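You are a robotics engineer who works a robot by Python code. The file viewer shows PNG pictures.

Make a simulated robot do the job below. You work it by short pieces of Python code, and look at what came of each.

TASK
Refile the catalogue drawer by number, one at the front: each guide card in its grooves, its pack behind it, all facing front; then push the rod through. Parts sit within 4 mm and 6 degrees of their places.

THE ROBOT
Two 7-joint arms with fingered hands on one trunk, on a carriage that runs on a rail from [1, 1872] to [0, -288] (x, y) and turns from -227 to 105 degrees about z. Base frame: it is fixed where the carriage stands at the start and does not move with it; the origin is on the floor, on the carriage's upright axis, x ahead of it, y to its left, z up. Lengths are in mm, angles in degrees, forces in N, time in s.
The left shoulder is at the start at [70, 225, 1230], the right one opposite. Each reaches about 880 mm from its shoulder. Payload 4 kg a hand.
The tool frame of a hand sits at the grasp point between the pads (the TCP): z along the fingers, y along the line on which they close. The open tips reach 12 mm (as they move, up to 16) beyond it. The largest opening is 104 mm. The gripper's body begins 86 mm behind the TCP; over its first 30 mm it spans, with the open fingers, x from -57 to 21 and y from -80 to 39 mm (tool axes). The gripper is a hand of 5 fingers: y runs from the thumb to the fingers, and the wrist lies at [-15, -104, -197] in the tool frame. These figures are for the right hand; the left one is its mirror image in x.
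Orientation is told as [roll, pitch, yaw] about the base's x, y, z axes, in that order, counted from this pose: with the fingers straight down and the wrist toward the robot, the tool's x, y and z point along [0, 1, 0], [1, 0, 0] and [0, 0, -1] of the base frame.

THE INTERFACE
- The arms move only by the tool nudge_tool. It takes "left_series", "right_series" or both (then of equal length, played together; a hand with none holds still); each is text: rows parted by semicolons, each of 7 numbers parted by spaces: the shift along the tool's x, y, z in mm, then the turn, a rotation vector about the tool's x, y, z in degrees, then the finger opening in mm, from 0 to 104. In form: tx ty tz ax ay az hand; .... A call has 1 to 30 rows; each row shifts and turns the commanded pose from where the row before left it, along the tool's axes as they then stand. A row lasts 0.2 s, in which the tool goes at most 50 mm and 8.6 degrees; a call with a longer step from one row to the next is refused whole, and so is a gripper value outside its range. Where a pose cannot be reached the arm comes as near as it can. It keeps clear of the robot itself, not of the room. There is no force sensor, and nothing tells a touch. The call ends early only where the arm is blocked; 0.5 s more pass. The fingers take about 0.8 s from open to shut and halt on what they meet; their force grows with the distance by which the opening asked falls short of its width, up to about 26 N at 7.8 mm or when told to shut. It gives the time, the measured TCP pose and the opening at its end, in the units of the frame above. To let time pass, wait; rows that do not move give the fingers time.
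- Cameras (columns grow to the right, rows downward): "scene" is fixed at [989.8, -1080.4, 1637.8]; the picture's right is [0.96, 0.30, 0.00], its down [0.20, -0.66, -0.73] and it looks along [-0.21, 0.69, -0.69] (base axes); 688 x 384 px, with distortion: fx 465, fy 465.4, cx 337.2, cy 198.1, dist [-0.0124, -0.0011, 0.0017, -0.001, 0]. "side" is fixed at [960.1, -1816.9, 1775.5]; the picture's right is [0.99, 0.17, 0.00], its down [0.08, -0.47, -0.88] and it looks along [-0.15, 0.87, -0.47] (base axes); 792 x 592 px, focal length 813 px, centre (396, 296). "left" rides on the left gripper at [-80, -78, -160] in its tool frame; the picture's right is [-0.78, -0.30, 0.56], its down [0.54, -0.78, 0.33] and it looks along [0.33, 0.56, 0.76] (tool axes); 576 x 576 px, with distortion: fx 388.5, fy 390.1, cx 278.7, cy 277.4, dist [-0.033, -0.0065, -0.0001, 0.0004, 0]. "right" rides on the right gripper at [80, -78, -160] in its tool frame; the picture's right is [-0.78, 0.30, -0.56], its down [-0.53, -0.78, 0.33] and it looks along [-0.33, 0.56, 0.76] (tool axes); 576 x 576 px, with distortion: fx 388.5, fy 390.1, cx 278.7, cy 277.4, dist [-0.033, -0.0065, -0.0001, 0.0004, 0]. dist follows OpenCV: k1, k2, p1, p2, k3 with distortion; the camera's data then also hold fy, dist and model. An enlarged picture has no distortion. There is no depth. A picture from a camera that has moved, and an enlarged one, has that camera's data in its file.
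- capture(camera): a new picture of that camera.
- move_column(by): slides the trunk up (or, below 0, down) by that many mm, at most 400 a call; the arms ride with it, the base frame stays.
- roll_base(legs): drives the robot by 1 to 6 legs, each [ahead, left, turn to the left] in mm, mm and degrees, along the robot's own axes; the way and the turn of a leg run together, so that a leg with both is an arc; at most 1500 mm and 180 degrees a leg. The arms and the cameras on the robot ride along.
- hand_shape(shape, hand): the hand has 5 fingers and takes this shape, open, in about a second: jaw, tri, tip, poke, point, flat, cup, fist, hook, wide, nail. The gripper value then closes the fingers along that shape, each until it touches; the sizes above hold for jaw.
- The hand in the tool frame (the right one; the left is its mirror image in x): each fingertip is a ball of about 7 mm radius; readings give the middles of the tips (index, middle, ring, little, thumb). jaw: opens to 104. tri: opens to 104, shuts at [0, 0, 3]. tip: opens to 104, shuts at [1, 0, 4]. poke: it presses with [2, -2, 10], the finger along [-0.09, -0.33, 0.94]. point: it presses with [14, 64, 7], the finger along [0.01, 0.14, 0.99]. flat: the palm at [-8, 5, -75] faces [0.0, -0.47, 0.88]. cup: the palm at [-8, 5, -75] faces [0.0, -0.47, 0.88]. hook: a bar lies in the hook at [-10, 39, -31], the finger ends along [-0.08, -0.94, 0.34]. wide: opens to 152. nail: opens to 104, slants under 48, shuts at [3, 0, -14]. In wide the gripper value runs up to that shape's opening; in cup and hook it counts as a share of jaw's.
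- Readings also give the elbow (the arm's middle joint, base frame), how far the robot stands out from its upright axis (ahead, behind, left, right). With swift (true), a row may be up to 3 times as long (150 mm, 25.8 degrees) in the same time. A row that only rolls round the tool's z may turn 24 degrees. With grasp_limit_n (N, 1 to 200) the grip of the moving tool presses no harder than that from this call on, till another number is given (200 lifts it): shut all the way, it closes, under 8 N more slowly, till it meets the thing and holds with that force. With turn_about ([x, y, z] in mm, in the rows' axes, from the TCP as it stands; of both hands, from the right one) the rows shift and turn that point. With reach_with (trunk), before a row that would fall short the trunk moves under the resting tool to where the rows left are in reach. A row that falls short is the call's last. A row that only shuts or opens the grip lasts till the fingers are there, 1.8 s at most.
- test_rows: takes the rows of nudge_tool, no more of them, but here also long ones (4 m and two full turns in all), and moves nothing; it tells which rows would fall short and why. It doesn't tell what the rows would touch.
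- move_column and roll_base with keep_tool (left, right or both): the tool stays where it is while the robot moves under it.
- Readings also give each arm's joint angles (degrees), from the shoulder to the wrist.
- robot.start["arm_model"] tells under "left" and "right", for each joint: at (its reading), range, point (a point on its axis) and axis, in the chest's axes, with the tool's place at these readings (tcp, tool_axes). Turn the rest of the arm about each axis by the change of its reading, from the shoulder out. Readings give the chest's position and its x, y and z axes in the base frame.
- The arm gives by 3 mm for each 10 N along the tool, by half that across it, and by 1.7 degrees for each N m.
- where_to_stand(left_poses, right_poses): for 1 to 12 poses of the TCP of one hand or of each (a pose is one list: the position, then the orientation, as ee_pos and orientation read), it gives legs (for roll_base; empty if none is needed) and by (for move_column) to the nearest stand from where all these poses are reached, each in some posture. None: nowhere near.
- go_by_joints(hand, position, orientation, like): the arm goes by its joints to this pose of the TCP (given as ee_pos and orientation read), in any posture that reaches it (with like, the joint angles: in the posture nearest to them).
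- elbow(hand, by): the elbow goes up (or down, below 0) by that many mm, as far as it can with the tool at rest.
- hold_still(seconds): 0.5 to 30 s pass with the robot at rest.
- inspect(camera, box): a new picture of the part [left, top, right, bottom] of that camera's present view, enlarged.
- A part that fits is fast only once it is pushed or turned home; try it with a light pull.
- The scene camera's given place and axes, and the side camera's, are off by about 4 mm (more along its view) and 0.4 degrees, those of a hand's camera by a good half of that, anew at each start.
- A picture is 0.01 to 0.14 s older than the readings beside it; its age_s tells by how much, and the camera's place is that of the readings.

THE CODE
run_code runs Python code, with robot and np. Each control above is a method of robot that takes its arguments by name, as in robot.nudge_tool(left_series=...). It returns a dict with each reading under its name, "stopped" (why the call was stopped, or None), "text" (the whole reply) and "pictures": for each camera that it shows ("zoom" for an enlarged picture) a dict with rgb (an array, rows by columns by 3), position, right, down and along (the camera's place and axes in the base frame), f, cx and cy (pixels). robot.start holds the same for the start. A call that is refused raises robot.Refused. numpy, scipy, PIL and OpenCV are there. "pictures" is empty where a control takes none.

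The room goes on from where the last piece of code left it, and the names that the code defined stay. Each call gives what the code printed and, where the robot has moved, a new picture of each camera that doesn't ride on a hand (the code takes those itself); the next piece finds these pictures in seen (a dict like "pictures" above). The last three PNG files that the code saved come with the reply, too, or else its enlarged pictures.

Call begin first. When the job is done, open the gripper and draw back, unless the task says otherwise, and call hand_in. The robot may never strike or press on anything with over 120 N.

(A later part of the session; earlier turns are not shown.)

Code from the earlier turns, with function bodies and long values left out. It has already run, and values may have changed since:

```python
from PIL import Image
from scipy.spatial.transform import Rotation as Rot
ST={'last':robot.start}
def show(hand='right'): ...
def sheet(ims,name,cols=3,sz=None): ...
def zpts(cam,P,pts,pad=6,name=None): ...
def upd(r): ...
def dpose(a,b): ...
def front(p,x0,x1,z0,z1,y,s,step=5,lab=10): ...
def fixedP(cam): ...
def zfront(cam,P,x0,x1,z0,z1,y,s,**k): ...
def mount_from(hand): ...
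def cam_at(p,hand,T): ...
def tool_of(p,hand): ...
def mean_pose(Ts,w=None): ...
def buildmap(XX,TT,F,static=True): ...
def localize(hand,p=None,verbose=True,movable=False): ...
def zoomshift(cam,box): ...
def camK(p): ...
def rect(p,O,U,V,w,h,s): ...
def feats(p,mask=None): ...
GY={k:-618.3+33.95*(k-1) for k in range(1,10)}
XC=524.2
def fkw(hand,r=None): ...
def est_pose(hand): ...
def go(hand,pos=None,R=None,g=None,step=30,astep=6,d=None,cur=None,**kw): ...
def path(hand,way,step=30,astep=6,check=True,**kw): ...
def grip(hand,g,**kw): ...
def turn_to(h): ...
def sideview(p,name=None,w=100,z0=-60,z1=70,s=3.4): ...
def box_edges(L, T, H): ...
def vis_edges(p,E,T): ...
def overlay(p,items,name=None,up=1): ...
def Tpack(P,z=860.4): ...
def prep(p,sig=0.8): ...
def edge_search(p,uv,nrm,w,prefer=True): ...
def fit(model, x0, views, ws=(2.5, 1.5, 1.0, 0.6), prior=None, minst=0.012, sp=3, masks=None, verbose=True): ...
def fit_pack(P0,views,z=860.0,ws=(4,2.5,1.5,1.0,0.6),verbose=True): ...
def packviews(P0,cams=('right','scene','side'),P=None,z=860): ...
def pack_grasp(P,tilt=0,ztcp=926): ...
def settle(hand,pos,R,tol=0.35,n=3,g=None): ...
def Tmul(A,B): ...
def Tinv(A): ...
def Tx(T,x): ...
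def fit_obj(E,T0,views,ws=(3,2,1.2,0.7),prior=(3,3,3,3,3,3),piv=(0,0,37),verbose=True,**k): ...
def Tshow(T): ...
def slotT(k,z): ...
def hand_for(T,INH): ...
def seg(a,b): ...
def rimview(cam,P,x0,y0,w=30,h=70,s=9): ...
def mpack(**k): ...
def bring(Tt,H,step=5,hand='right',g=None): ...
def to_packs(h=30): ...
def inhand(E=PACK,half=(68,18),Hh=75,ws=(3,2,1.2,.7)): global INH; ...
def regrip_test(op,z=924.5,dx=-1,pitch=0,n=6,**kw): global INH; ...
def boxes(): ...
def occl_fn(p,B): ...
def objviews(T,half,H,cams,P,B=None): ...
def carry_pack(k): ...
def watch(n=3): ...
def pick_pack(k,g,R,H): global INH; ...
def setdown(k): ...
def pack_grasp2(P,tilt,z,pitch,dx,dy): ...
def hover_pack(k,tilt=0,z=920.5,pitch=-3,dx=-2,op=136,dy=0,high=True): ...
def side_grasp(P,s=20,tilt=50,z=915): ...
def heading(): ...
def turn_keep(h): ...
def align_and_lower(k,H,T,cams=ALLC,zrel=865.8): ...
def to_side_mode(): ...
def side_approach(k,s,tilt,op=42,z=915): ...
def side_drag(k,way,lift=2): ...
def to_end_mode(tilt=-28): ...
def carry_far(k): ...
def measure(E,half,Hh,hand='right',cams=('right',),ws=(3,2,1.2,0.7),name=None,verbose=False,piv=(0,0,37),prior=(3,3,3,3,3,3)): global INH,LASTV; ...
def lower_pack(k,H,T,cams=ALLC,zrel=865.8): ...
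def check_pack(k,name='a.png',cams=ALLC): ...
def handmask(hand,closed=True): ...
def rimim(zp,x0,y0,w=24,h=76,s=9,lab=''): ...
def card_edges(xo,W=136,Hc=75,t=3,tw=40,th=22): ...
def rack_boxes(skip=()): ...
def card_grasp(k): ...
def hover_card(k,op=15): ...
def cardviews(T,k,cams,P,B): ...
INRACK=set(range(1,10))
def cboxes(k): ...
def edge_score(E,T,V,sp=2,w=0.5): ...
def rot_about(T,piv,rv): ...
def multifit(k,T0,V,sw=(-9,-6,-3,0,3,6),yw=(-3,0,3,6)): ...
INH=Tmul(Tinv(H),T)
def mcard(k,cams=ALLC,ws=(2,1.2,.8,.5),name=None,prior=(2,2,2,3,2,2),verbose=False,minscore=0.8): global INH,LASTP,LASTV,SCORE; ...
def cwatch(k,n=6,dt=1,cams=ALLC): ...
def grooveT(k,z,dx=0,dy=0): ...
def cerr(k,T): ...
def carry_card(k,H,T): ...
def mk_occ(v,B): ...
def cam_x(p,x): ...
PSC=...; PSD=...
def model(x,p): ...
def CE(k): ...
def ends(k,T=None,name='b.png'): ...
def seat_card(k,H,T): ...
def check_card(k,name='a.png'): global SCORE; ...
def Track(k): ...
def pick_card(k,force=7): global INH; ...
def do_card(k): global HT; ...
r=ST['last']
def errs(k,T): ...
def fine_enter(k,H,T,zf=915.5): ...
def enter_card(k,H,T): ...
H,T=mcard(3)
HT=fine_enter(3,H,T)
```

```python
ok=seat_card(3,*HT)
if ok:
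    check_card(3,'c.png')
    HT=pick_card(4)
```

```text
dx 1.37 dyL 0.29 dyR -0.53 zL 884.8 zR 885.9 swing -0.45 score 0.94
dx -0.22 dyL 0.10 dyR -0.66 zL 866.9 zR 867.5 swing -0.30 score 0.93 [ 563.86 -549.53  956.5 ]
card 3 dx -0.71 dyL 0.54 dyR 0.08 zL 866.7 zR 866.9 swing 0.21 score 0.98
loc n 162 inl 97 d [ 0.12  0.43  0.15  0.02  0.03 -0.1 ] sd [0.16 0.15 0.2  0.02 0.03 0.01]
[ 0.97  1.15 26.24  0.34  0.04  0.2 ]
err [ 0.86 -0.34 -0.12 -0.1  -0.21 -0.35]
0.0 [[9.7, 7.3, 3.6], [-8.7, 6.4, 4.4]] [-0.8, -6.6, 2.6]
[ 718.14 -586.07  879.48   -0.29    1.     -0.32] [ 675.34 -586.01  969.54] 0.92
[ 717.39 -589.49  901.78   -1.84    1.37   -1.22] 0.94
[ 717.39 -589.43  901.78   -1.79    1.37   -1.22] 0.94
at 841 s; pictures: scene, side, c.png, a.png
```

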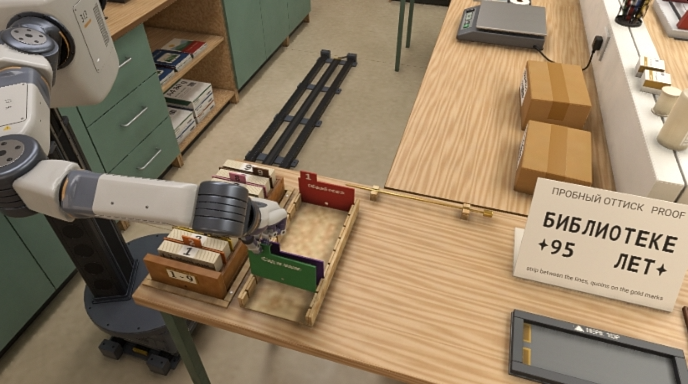

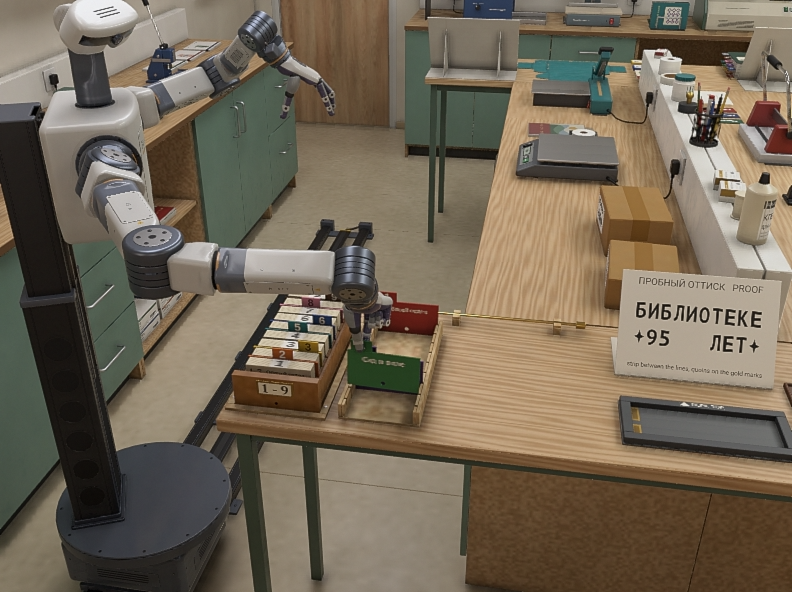

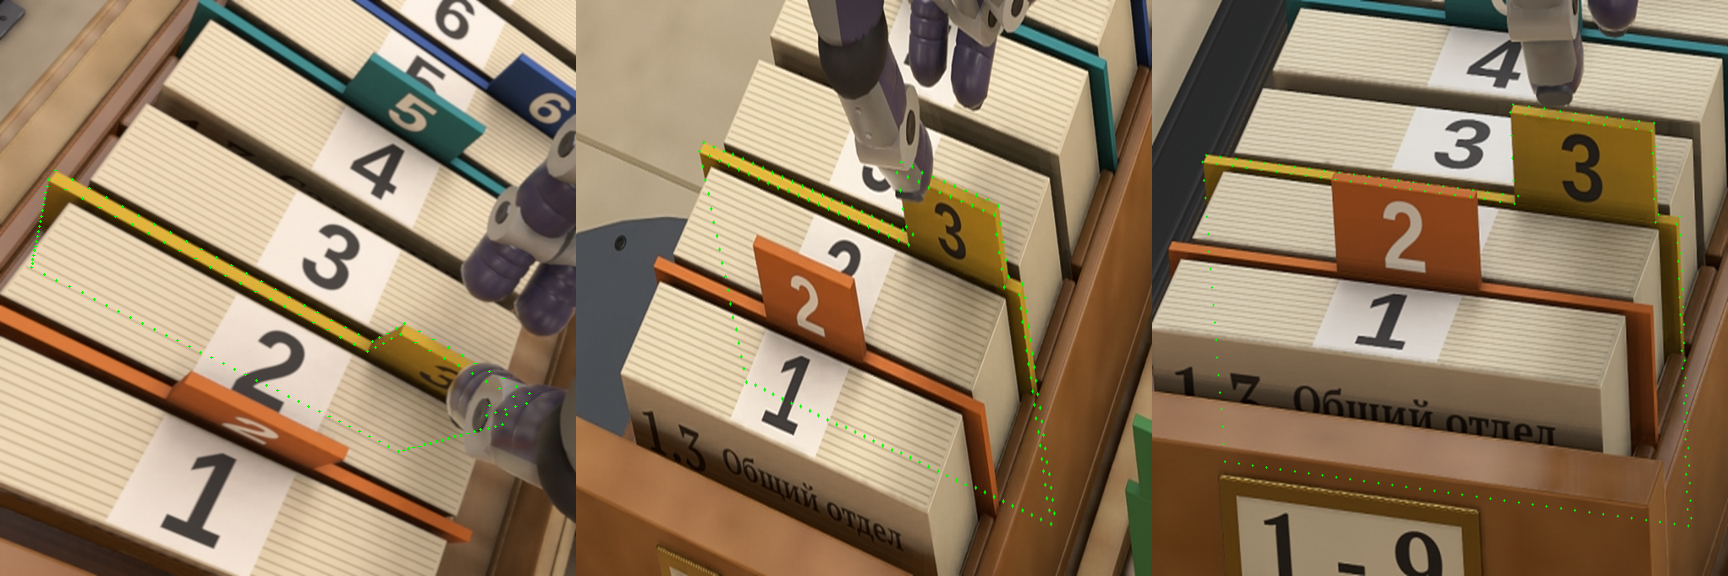

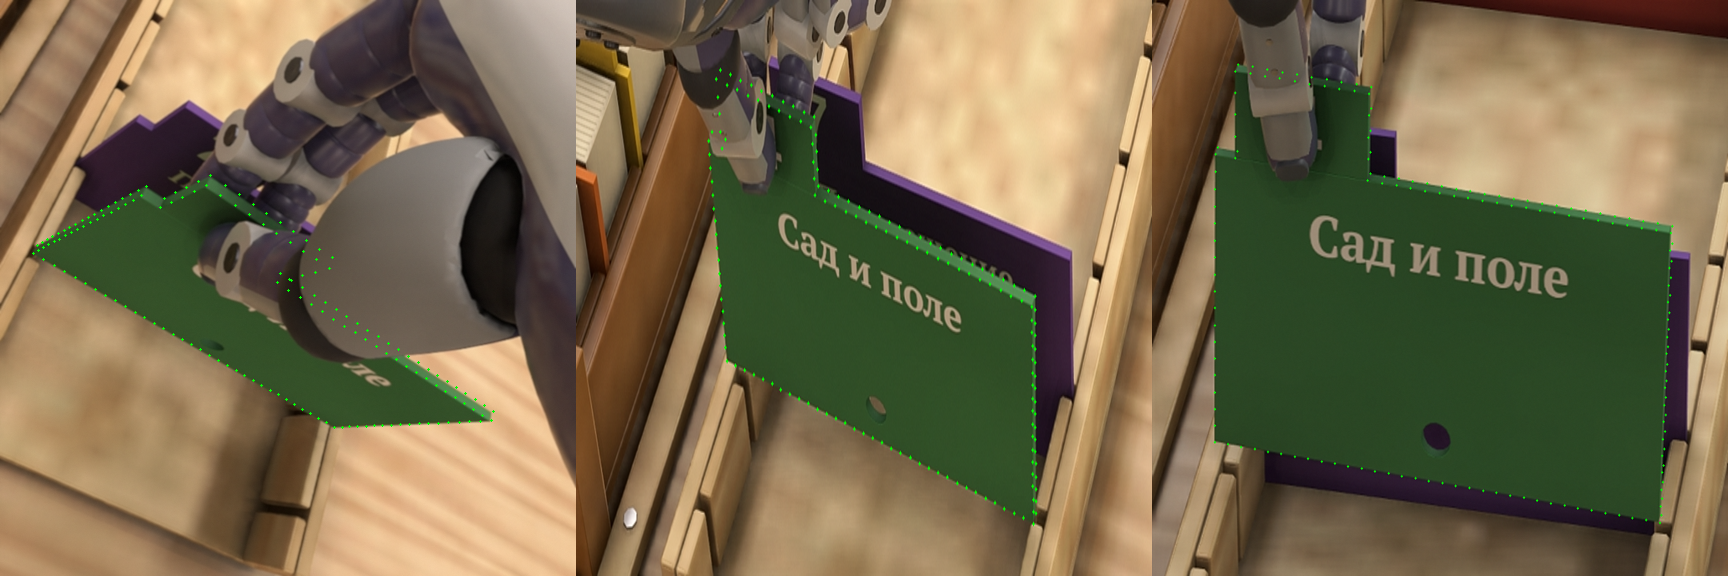

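```python
def carry_card(k,H,T):
    INRACK.discard(k)
    A=hand_for((np.array([T[0][0],T[0][1],985]),T[1]),INH);B=hand_for(grooveT(k,985),INH);C=hand_for(grooveT(k,970),INH)
    path('right',[(A[0],A[1],0,10),(B[0],B[1],0,18),(C[0],C[1],0,8)],astep=2)
    H,T=mcard(k,name='a.png');print(cerr(k,T));return H,T
HT=carry_card(4,*HT)
HT2=enter_card(4,*HT)
print(HT2 is not None)
```

```text
dx -1.10 dyL -0.45 dyR -0.91 zL 970.1 zR 969.1 swing -0.31 score 0.93
dx 0.42 dyL -0.79 dyR 0.03 zL 946.4 zR 946.5 swing -0.30 score 0.93
dx -0.30 dyL 0.16 dyR -0.30 zL 927.6 zR 927.1 swing 0.03 score 0.90
dx -0.62 dyL -0.08 dyR -0.64 zL 916.1 zR 915.5 swing 0.11 score 0.92
 fine dx 0.96 dyL -0.64 dyR 0.02 zL 915.4 zR 916.3 swing -0.38 score 0.92
 fine dx -0.84 dyL 0.77 dyR 0.81 zL 915.4 zR 915.2 swing -0.09 score 0.92
 fine dx -0.28 dyL 0.46 dyR 0.25 zL 915.1 zR 915.1 swing -0.08 score 0.91
 fine dx -0.29 dyL -0.75 dyR -0.82 zL 916.1 zR 915.7 swing 0.12 score 0.92
 fine dx -1.39 dyL -0.28 dyR 1.31 zL 915.6 zR 913.6 swing 0.21 score 0.92
 fine dx -0.15 dyL -0.38 dyR -0.22 zL 915.6 zR 915.2 swing -0.02 score 0.92
dx -0.03 dyL -0.11 dyR 0.20 zL 906.8 zR 906.2 swing 0.07 score 0.92 [ 480.5  -516.82  995.05]
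True
at 855 s; pictures: scene, side, b.png, a.png
```

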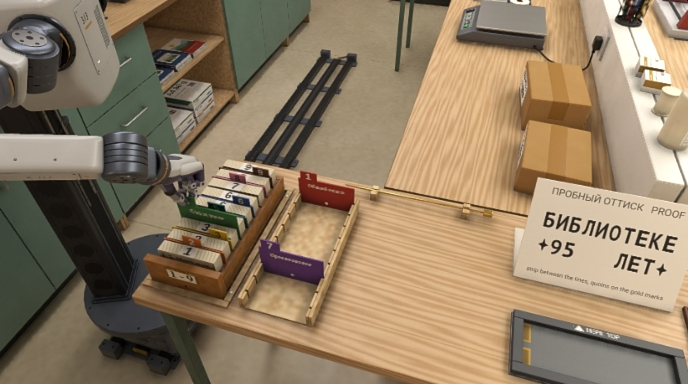

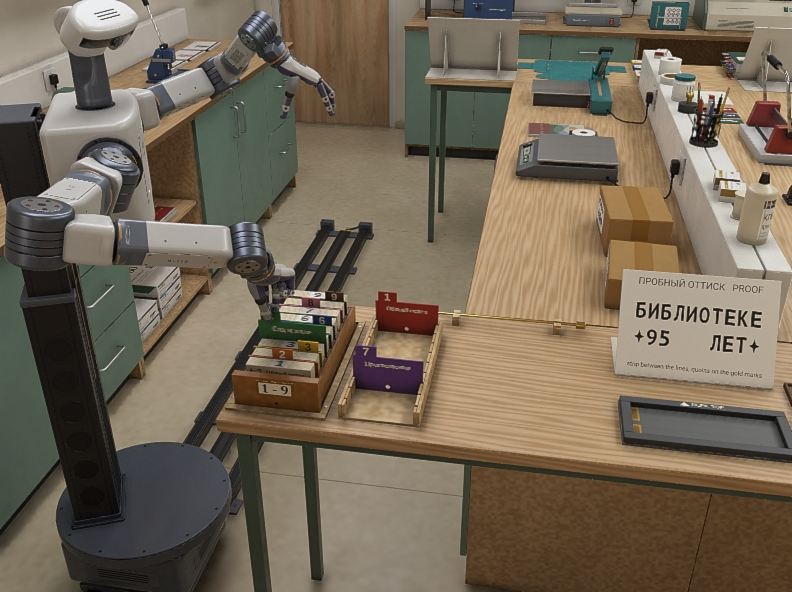

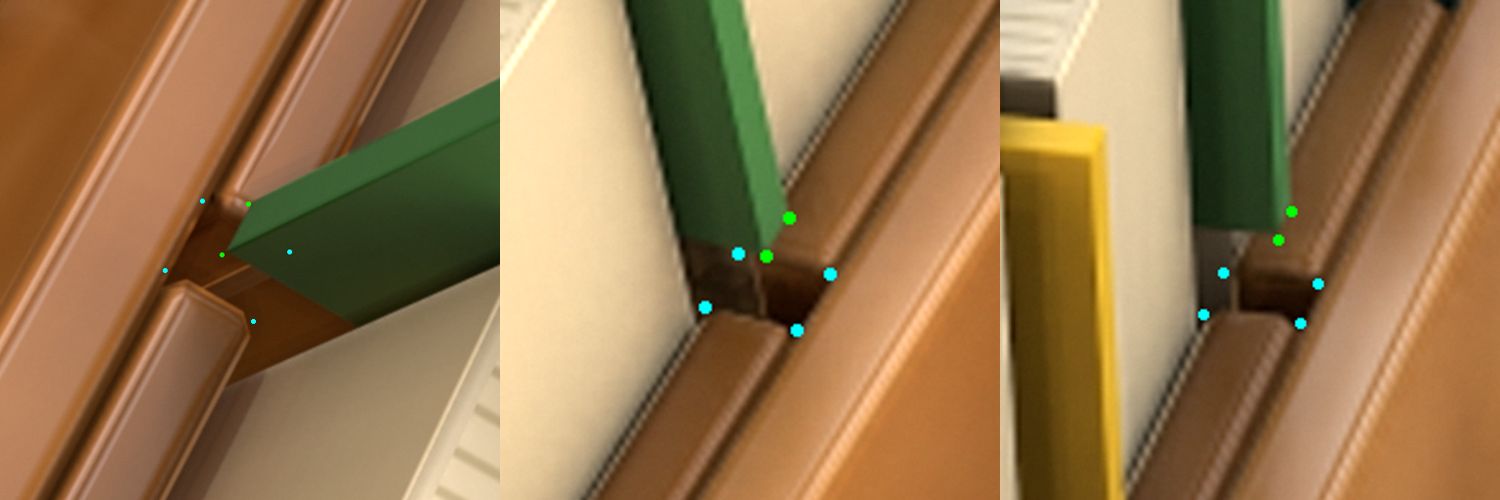

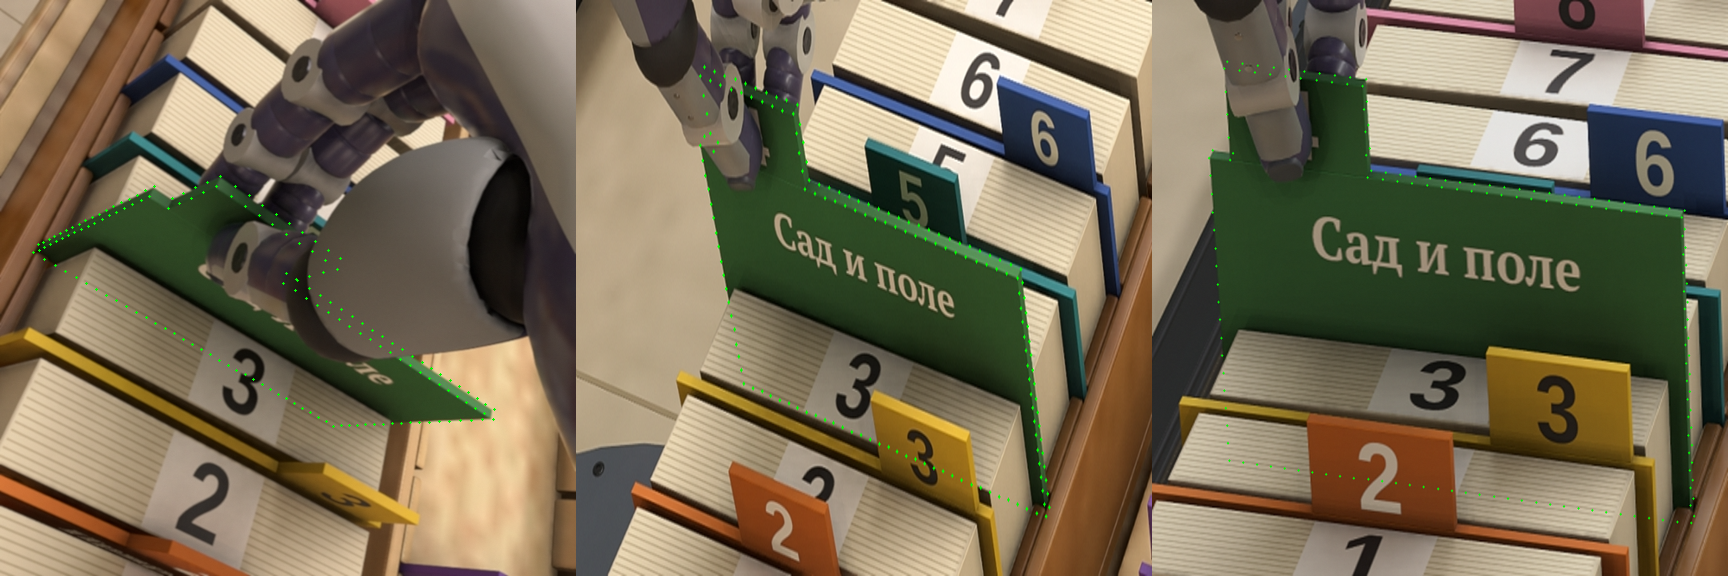

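```python
ok=seat_card(4,*HT2)
if ok:
    check_card(4,'c.png')
    print(do_card(7))
```

```text
dx 0.52 dyL 0.37 dyR 0.14 zL 886.5 zR 886.6 swing 0.14 score 0.92
dx 0.20 dyL -0.11 dyR 0.03 zL 866.7 zR 866.9 swing -0.23 score 0.92 [ 480.09 -516.63  955.15]
card 4 dx 0.10 dyL 0.44 dyR 0.33 zL 866.9 zR 866.9 swing 0.14 score 0.95
loc n 155 inl 101 d [ 0.06  0.57  0.39 -0.01  0.06 -0.03] sd [0.16 0.15 0.21 0.02 0.03 0.01]
[ 0.34  0.25 24.95 -0.    0.15 -0.22]
err [ 0.05 -0.23 -0.41 -0.04  0.02 -0.27]
0.0 [[9.1, 7.0, 4.6], [-9.6, 6.8, 3.7]] [-0.3, -7.4, 2.4]
[ 718.1  -549.4   880.26    0.12    0.83    0.04] [ 676.2  -549.86  970.44] 0.92
[ 715.87 -553.11  901.59   -2.08    1.81   -0.21] 0.93
[ 715.86 -553.03  901.57   -2.09    1.8    -0.21] 0.93
dx 0.25 dyL -1.71 dyR -1.37 zL 970.2 zR 969.2 swing -0.48 score 0.94
dx -0.05 dyL -0.29 dyR -1.12 zL 946.5 zR 946.0 swing 0.05 score 0.94
dx -1.46 dyL 0.77 dyR 3.09 zL 927.9 zR 926.3 swing 0.21 score 0.93
dx 0.96 dyL -0.42 dyR -0.25 zL 915.2 zR 916.1 swing 0.03 score 0.92
 fine dx 0.48 dyL -0.56 dyR -0.47 zL 916.0 zR 915.6 swing -0.44 score 0.92
 fine dx -0.27 dyL -0.17 dyR -0.10 zL 915.6 zR 915.6 swing -0.35 score 0.92
dx -0.37 dyL 0.05 dyR -0.41 zL 905.5 zR 906.1 swing -0.09 score 0.93 [ 480.11 -414.8   994.33]
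dx 0.22 dyL -0.17 dyR -0.92 zL 886.3 zR 887.4 swing 0.46 score 0.93
dx 0.39 dyL -0.16 dyR -0.62 zL 866.6 zR 866.8 swing -0.61 score 0.93 [ 481.16 -414.13  955.44]
card 7 dx 0.16 dyL -0.40 dyR -0.62 zL 866.9 zR 866.5 swing -0.14 score 0.97
True
at 889 s; pictures: scene, side, c.png, b.png, a.png
```

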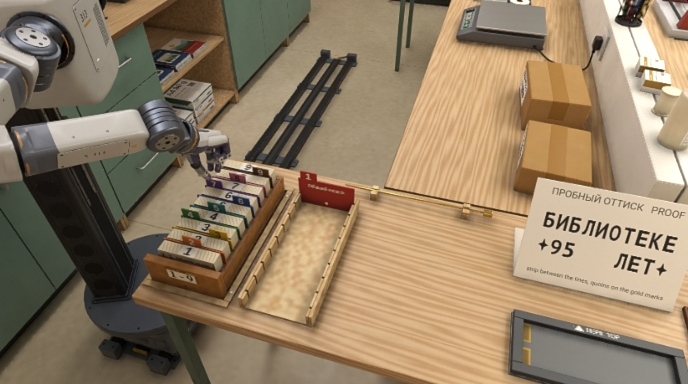

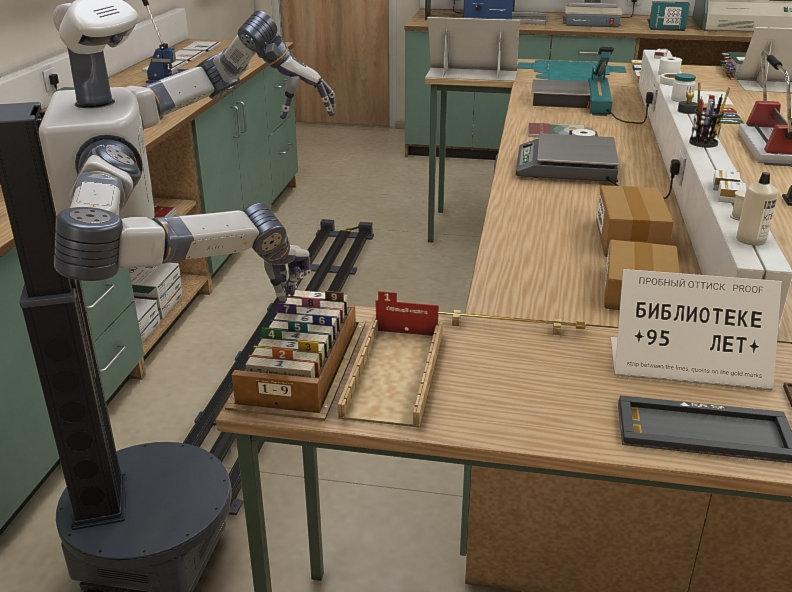

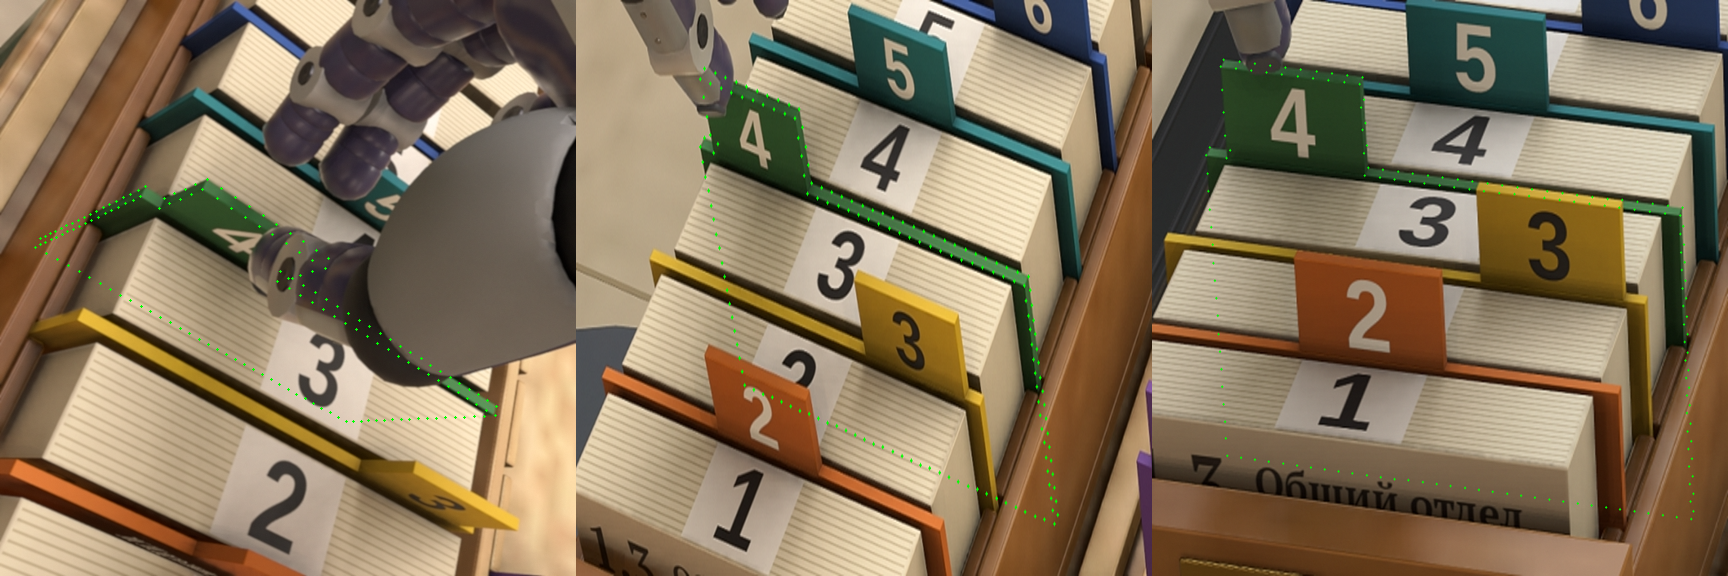

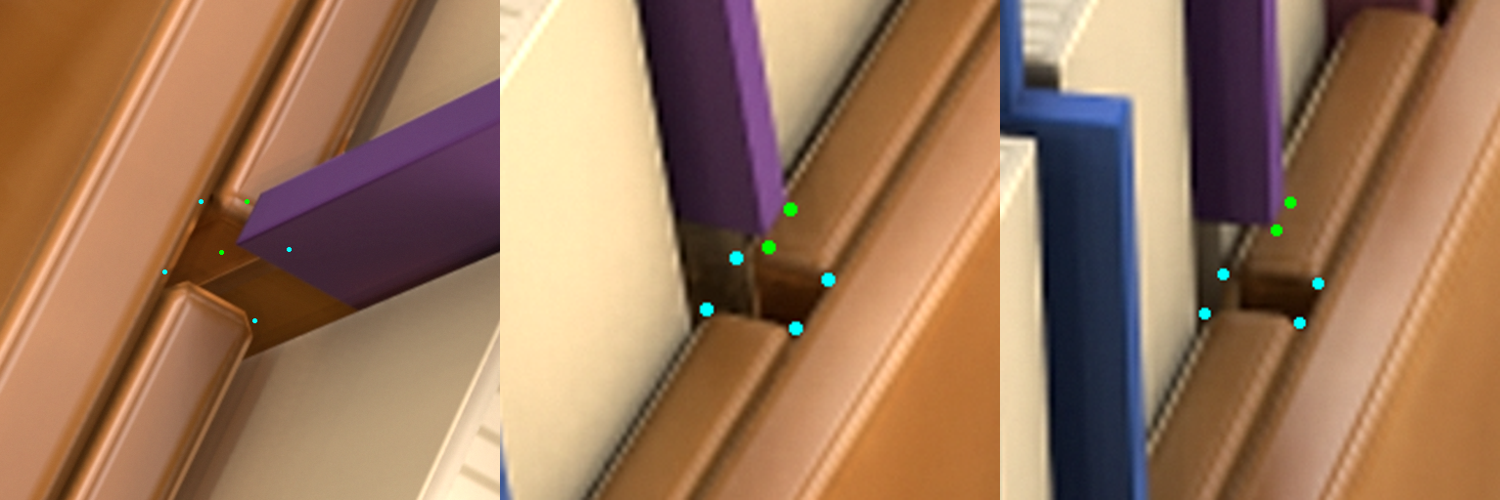

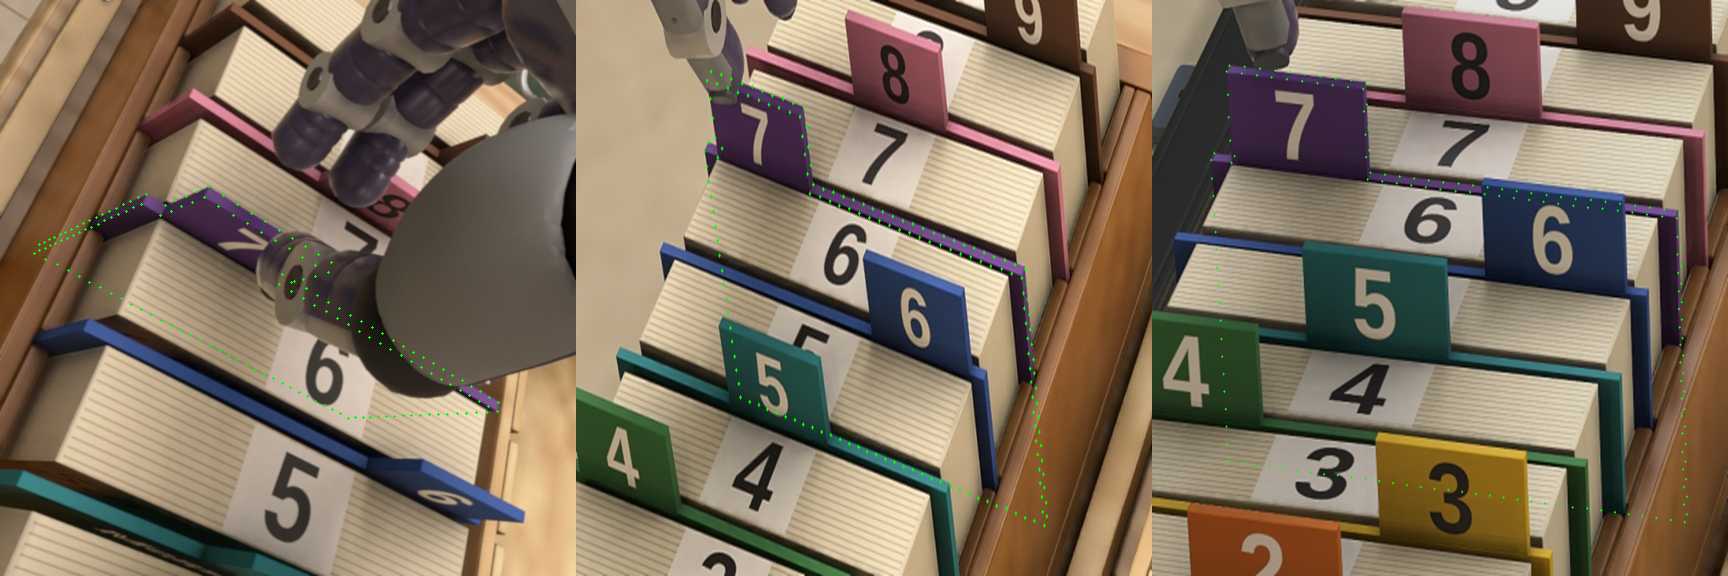

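```python
HT=pick_card(1)
if HT is not None:
    HT=carry_card(1,*HT)
    HT2=enter_card(1,*HT)
    print(HT2 is not None)
```

```text
loc n 114 inl 84 d [-0.02 -0.08  0.26  0.03  0.03 -0.05] sd [0.19 0.17 0.35 0.02 0.03 0.01]
[-0.53 -1.35 25.27  0.02  0.2  -0.3 ]
err [ 0.71  0.08 -0.94  0.14 -0.11  0.2 ]
0.0 [[9.1, 4.7, 4.1], [-9.3, 4.8, 4.4]] [0.8, -9.0, 3.0]
[ 718.16 -327.87  881.4    -0.63    0.23   -0.09] [ 675.56 -328.03  971.53] 0.81
[ 715.4  -332.91  900.98   -4.44    2.27    2.52] 0.91
[ 714.25 -333.53  901.02   -4.28    3.44    3.58] 0.95
[ 714.26 -333.64  901.06   -4.28    3.46    3.59] 0.95
dx 0.69 dyL -0.67 dyR -1.58 zL 969.0 zR 969.9 swing -0.54 score 0.91
dx -0.27 dyL -0.45 dyR -1.77 zL 947.1 zR 946.5 swing -0.29 score 0.93
dx 0.06 dyL 0.05 dyR -0.10 zL 946.3 zR 946.3 swing -0.19 score 0.93
dx -0.14 dyL -1.50 dyR -0.47 zL 927.3 zR 927.1 swing -0.48 score 0.92
dx 0.02 dyL 0.78 dyR 1.71 zL 916.0 zR 916.4 swing 0.05 score 0.91
 fine dx -0.05 dyL 0.51 dyR 1.27 zL 915.8 zR 916.1 swing -0.10 score 0.91
 fine dx -0.29 dyL 0.69 dyR -0.80 zL 914.5 zR 914.1 swing 0.59 score 0.91
 fine dx 0.09 dyL -0.49 dyR -0.75 zL 915.1 zR 915.3 swing -0.24 score 0.91
 fine dx -0.11 dyL -0.27 dyR -0.46 zL 915.9 zR 916.0 swing -0.07 score 0.92
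 fine dx 0.05 dyL 0.86 dyR 1.42 zL 916.2 zR 915.3 swing 0.34 score 0.88
score 0.74 -> multistart
scores [np.float64(0.92), np.float64(0.91), np.float64(0.91), np.float64(0.9), np.float64(0.85), np.float64(0.81)]
 fine dx -2.75 dyL 2.71 dyR -1.25 zL 916.4 zR 912.7 swing 0.40 score 0.91
 fine dx -1.89 dyL 0.02 dyR -1.80 zL 915.9 zR 914.0 swing -0.10 score 0.90
 fine dx -0.35 dyL -0.85 dyR -1.22 zL 915.3 zR 915.2 swing -0.34 score 0.87
not aligned
False
at 917 s; pictures: scene, side, a.png, b.png
```

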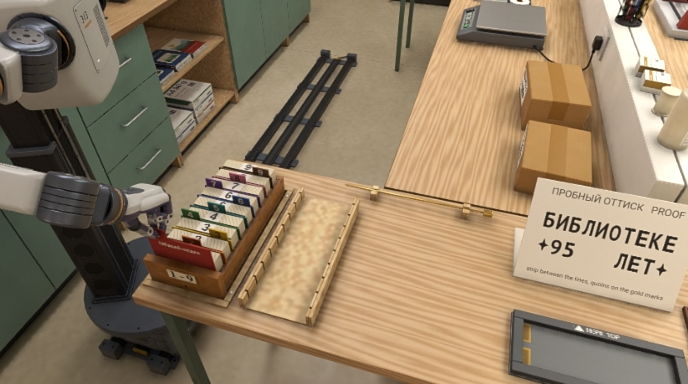

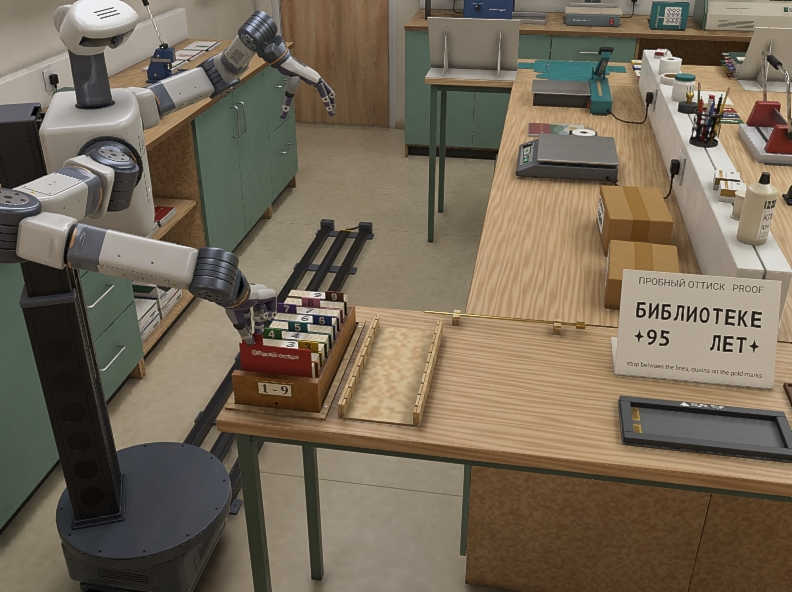

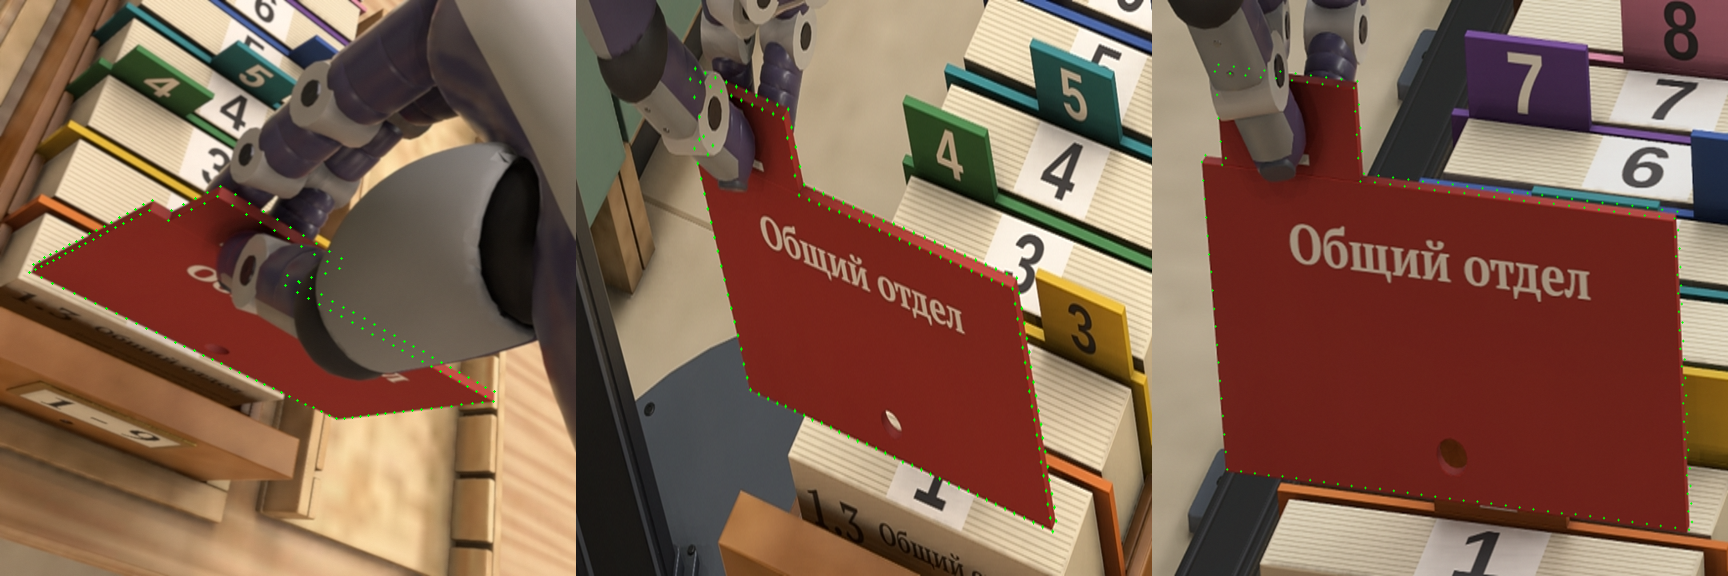

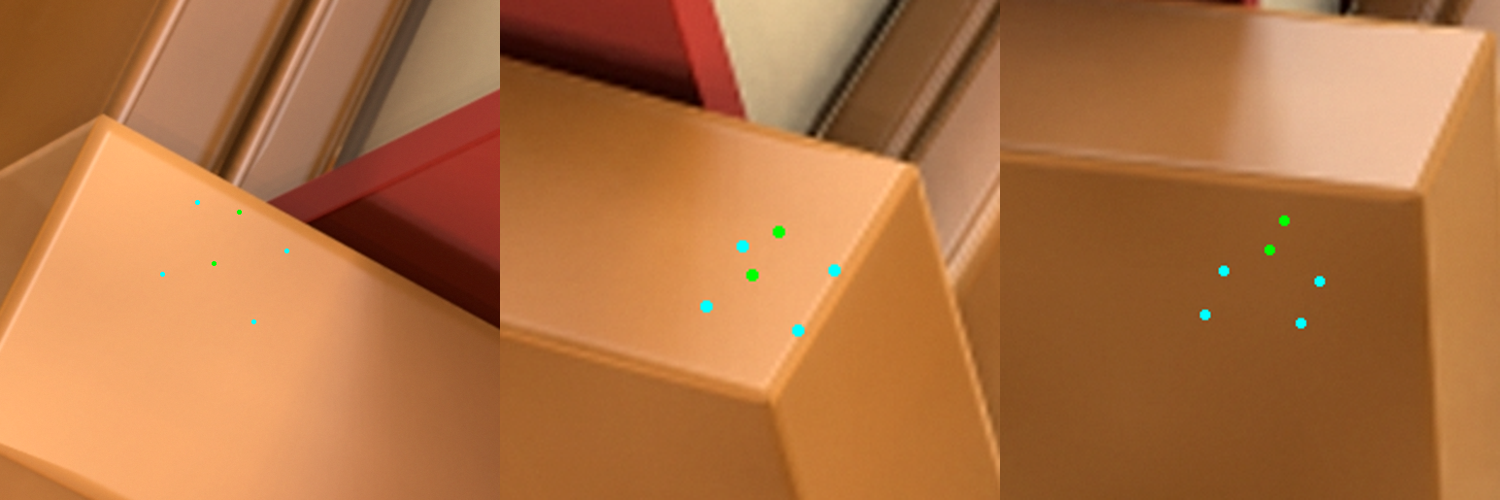

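```python
H,T=cwatch(1,n=2)
print(cerr(1,T))
HT2=fine_enter(1,H,T,zf=914.5)
print(HT2 is not None)
```

```text
917.7 [ 524.14 -618.57  915.6     0.06   -0.02   -0.16] 0.92 0.0 [[10.3, 5.4, 3.9], [-7.3, 6.0, 3.6]] [0.3, -7.4, 3.2]
918.7 [ 524.35 -618.92  915.76   -0.02   -0.04   -0.17] 0.92 0.0 [[10.3, 5.4, 3.9], [-7.3, 6.0, 3.6]] [0.3, -7.4, 3.2]
dx 0.15 dyL -0.42 dyR -0.83 zL 915.7 zR 915.8 swing -0.02 score 0.92
 fine dx -0.13 dyL -0.75 dyR 0.06 zL 914.9 zR 914.6 swing 0.00 score 0.92
 fine dx 0.16 dyL -0.89 dyR -0.14 zL 914.6 zR 914.5 swing -0.13 score 0.90
 fine dx 0.17 dyL 0.00 dyR 0.70 zL 914.5 zR 914.5 swing -0.27 score 0.91
 fine dx 0.18 dyL 0.83 dyR 0.56 zL 913.7 zR 914.7 swing 0.00 score 0.91
 fine dx -0.65 dyL 0.11 dyR -0.13 zL 914.7 zR 915.0 swing 0.29 score 0.92
 fine dx -0.09 dyL -0.36 dyR -0.70 zL 914.9 zR 914.3 swing 0.06 score 0.91
 fine dx -0.35 dyL 0.24 dyR -0.06 zL 915.1 zR 914.3 swing 0.18 score 0.90
dx -0.29 dyL 0.63 dyR 0.30 zL 906.5 zR 905.7 swing 0.05 score 0.90 [ 482.24 -617.12  996.02]
True
at 923 s; pictures: scene, side, b.png, a.png
```

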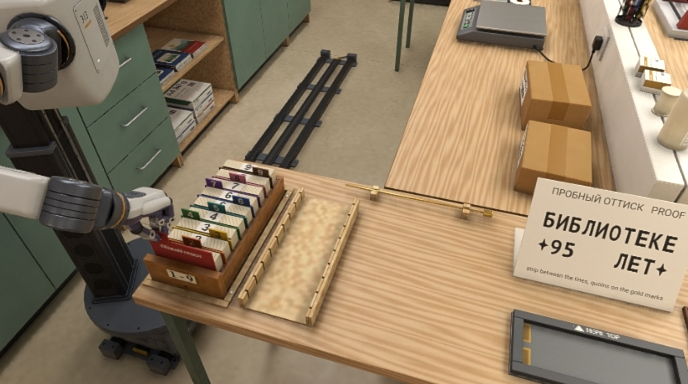

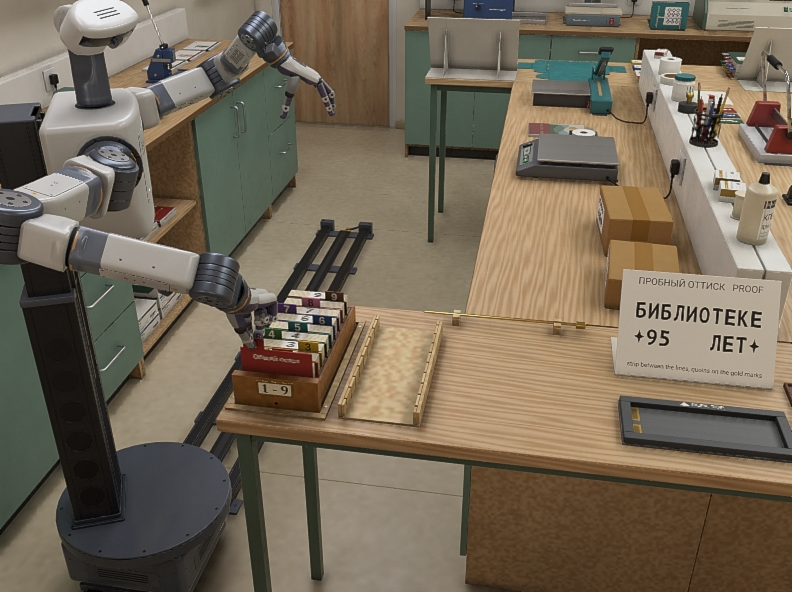

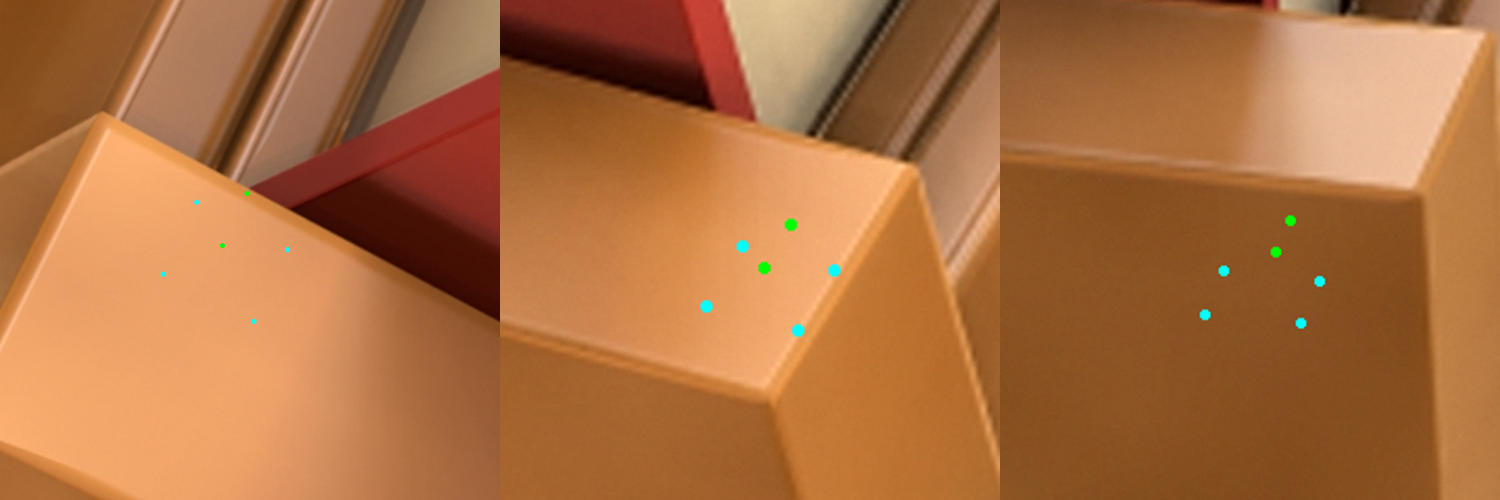

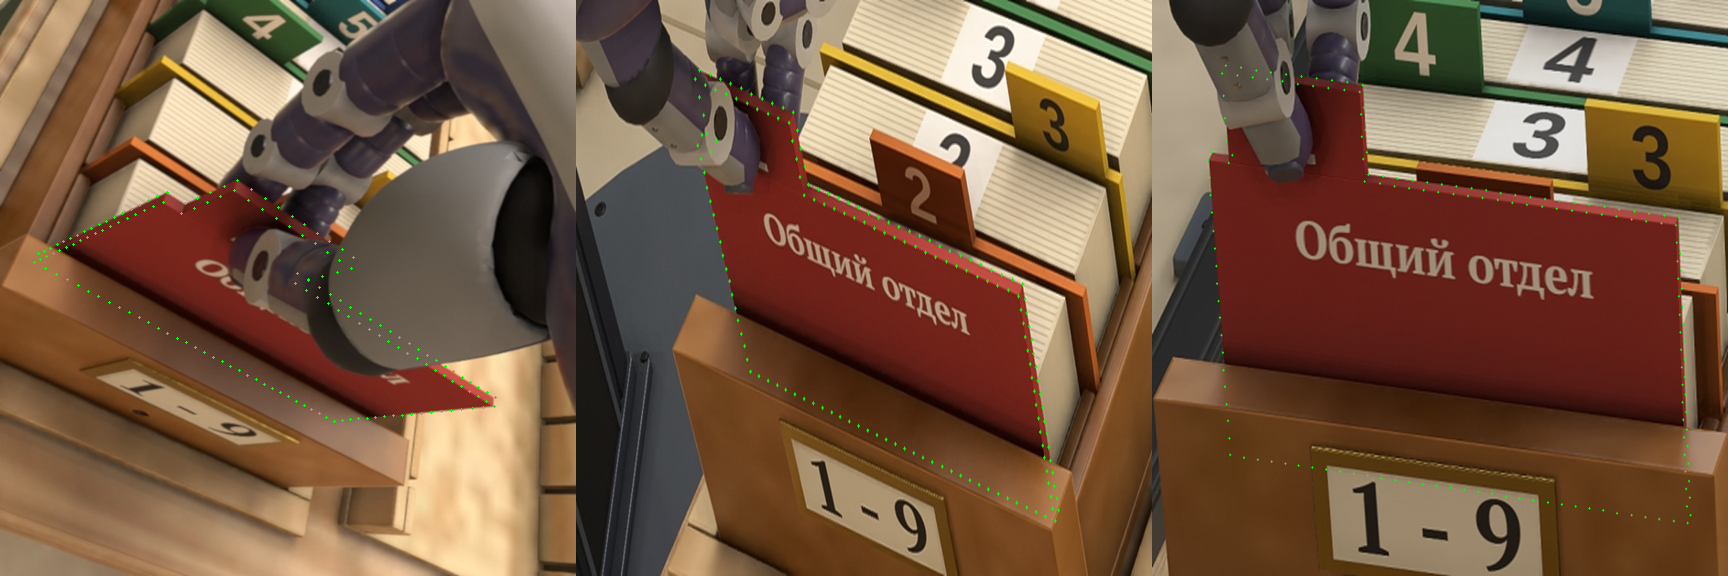

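```python
ok=seat_card(1,*HT2)
if ok: check_card(1,'c.png')
show(ST['last']) if False else None
print(ST['last']['text'])
```

```text
dx 0.05 dyL -0.06 dyR -0.38 zL 886.7 zR 885.7 swing 0.00 score 0.92
dx -0.50 dyL -0.58 dyR -0.69 zL 867.1 zR 866.9 swing -0.22 score 0.92 [ 481.77 -618.03  956.49]
card 1 dx -0.22 dyL 0.46 dyR 0.01 zL 866.8 zR 866.9 swing 0.11 score 0.97
time_s: 929.0
left_ee_pos: [401.9, 83.2, 1219.8]
left_orientation: [0.0, 0.0, 25.1]
left_opening: 103.7
left_shape: jaw
left_fingertips: [[-5.7, 57.8, 3.4], [11.1, 59.4, 3.6], [28.2, 59.7, 0.1], [43.0, 57.0, -19.5], [-0.3, -58.3, 1.9]]
left_joint angles: [94.3, 43.2, -59.8, 113.2, 70.6, -104.5, 61.3]
left_elbow: [106.4, 253.2, 1260.5]
right_ee_pos: [481.3, -616.6, 988.2]
right_orientation: [-5.0, -5.4, 88.4]
right_opening: 14.3
right_shape: tri
right_fingertips: [[9.3, 14.4, 4.3], [-8.5, 13.4, 2.9], [-24.4, -7.0, -55.1], [-35.8, -7.9, -61.8], [0.3, -14.0, 2.6]]
right_joint angles: [69.2, 116.7, -88.1, 107.1, 139.7, -61.3, -94.3]
right_elbow: [175.6, -801.8, 1277.2]
right joints allow a turn about the tool's z of: [110.0, -130.0]
trunk travel left (down, up): [-726.0, 214.0]
robot x, y, heading: [-0.9, -287.8, 25.2]
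stands out: [1121.0, 228.0, 2210.0, 674.0]
chest position: [1.3, -287.0, 1227.2]
chest axes: [[0.9064, 0.4225, 0.0], [-0.4225, 0.9064, -0.0001], [-0.0001, 0.0001, 1.0]]
at 929 s; pictures: scene, side, c.png
```

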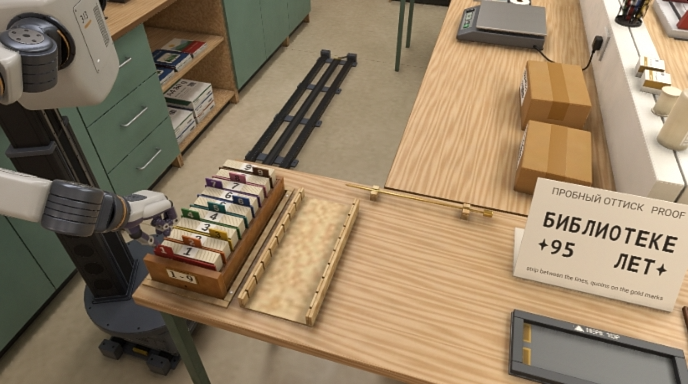

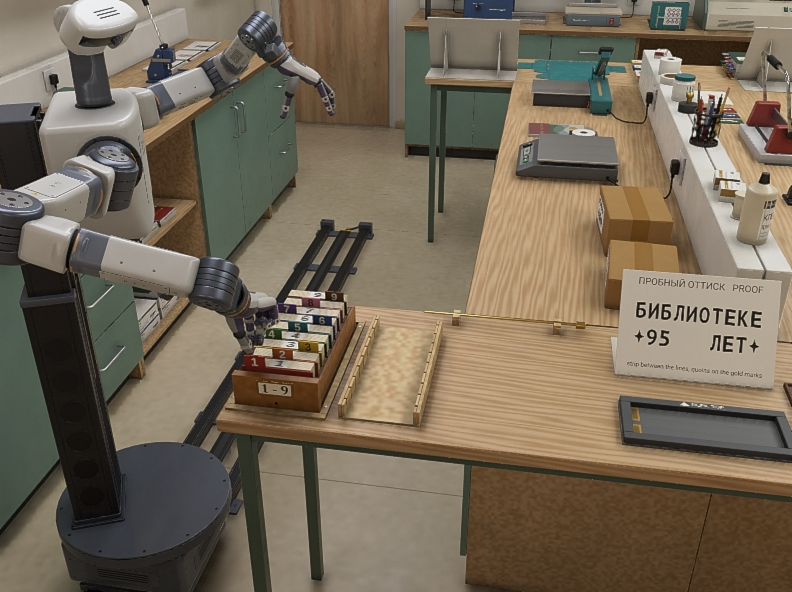

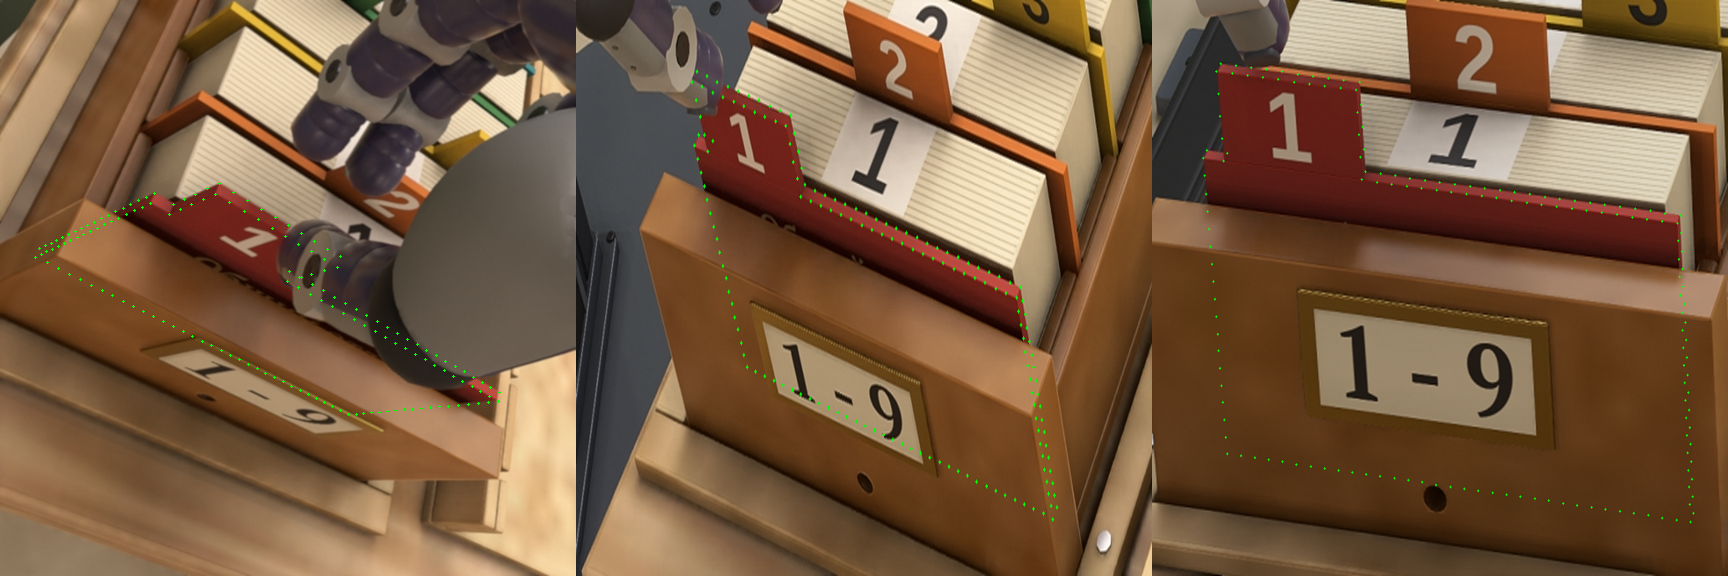

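```python
ims=[]
for cam,P in (('scene',PSC),('side',PSD)):
    for x0,x1 in ((750,870),(1010,1130)):
        v=zpts(cam,P,[(x,y,z) for x in(x0,x1) for y in(-280,-230) for z in(860,895)],pad=2)
        ims.append(Image.fromarray(v['rgb']))
sheet(ims,'a.png',2,(800,500))
```

```text
at 929 s; pictures: a.png
```

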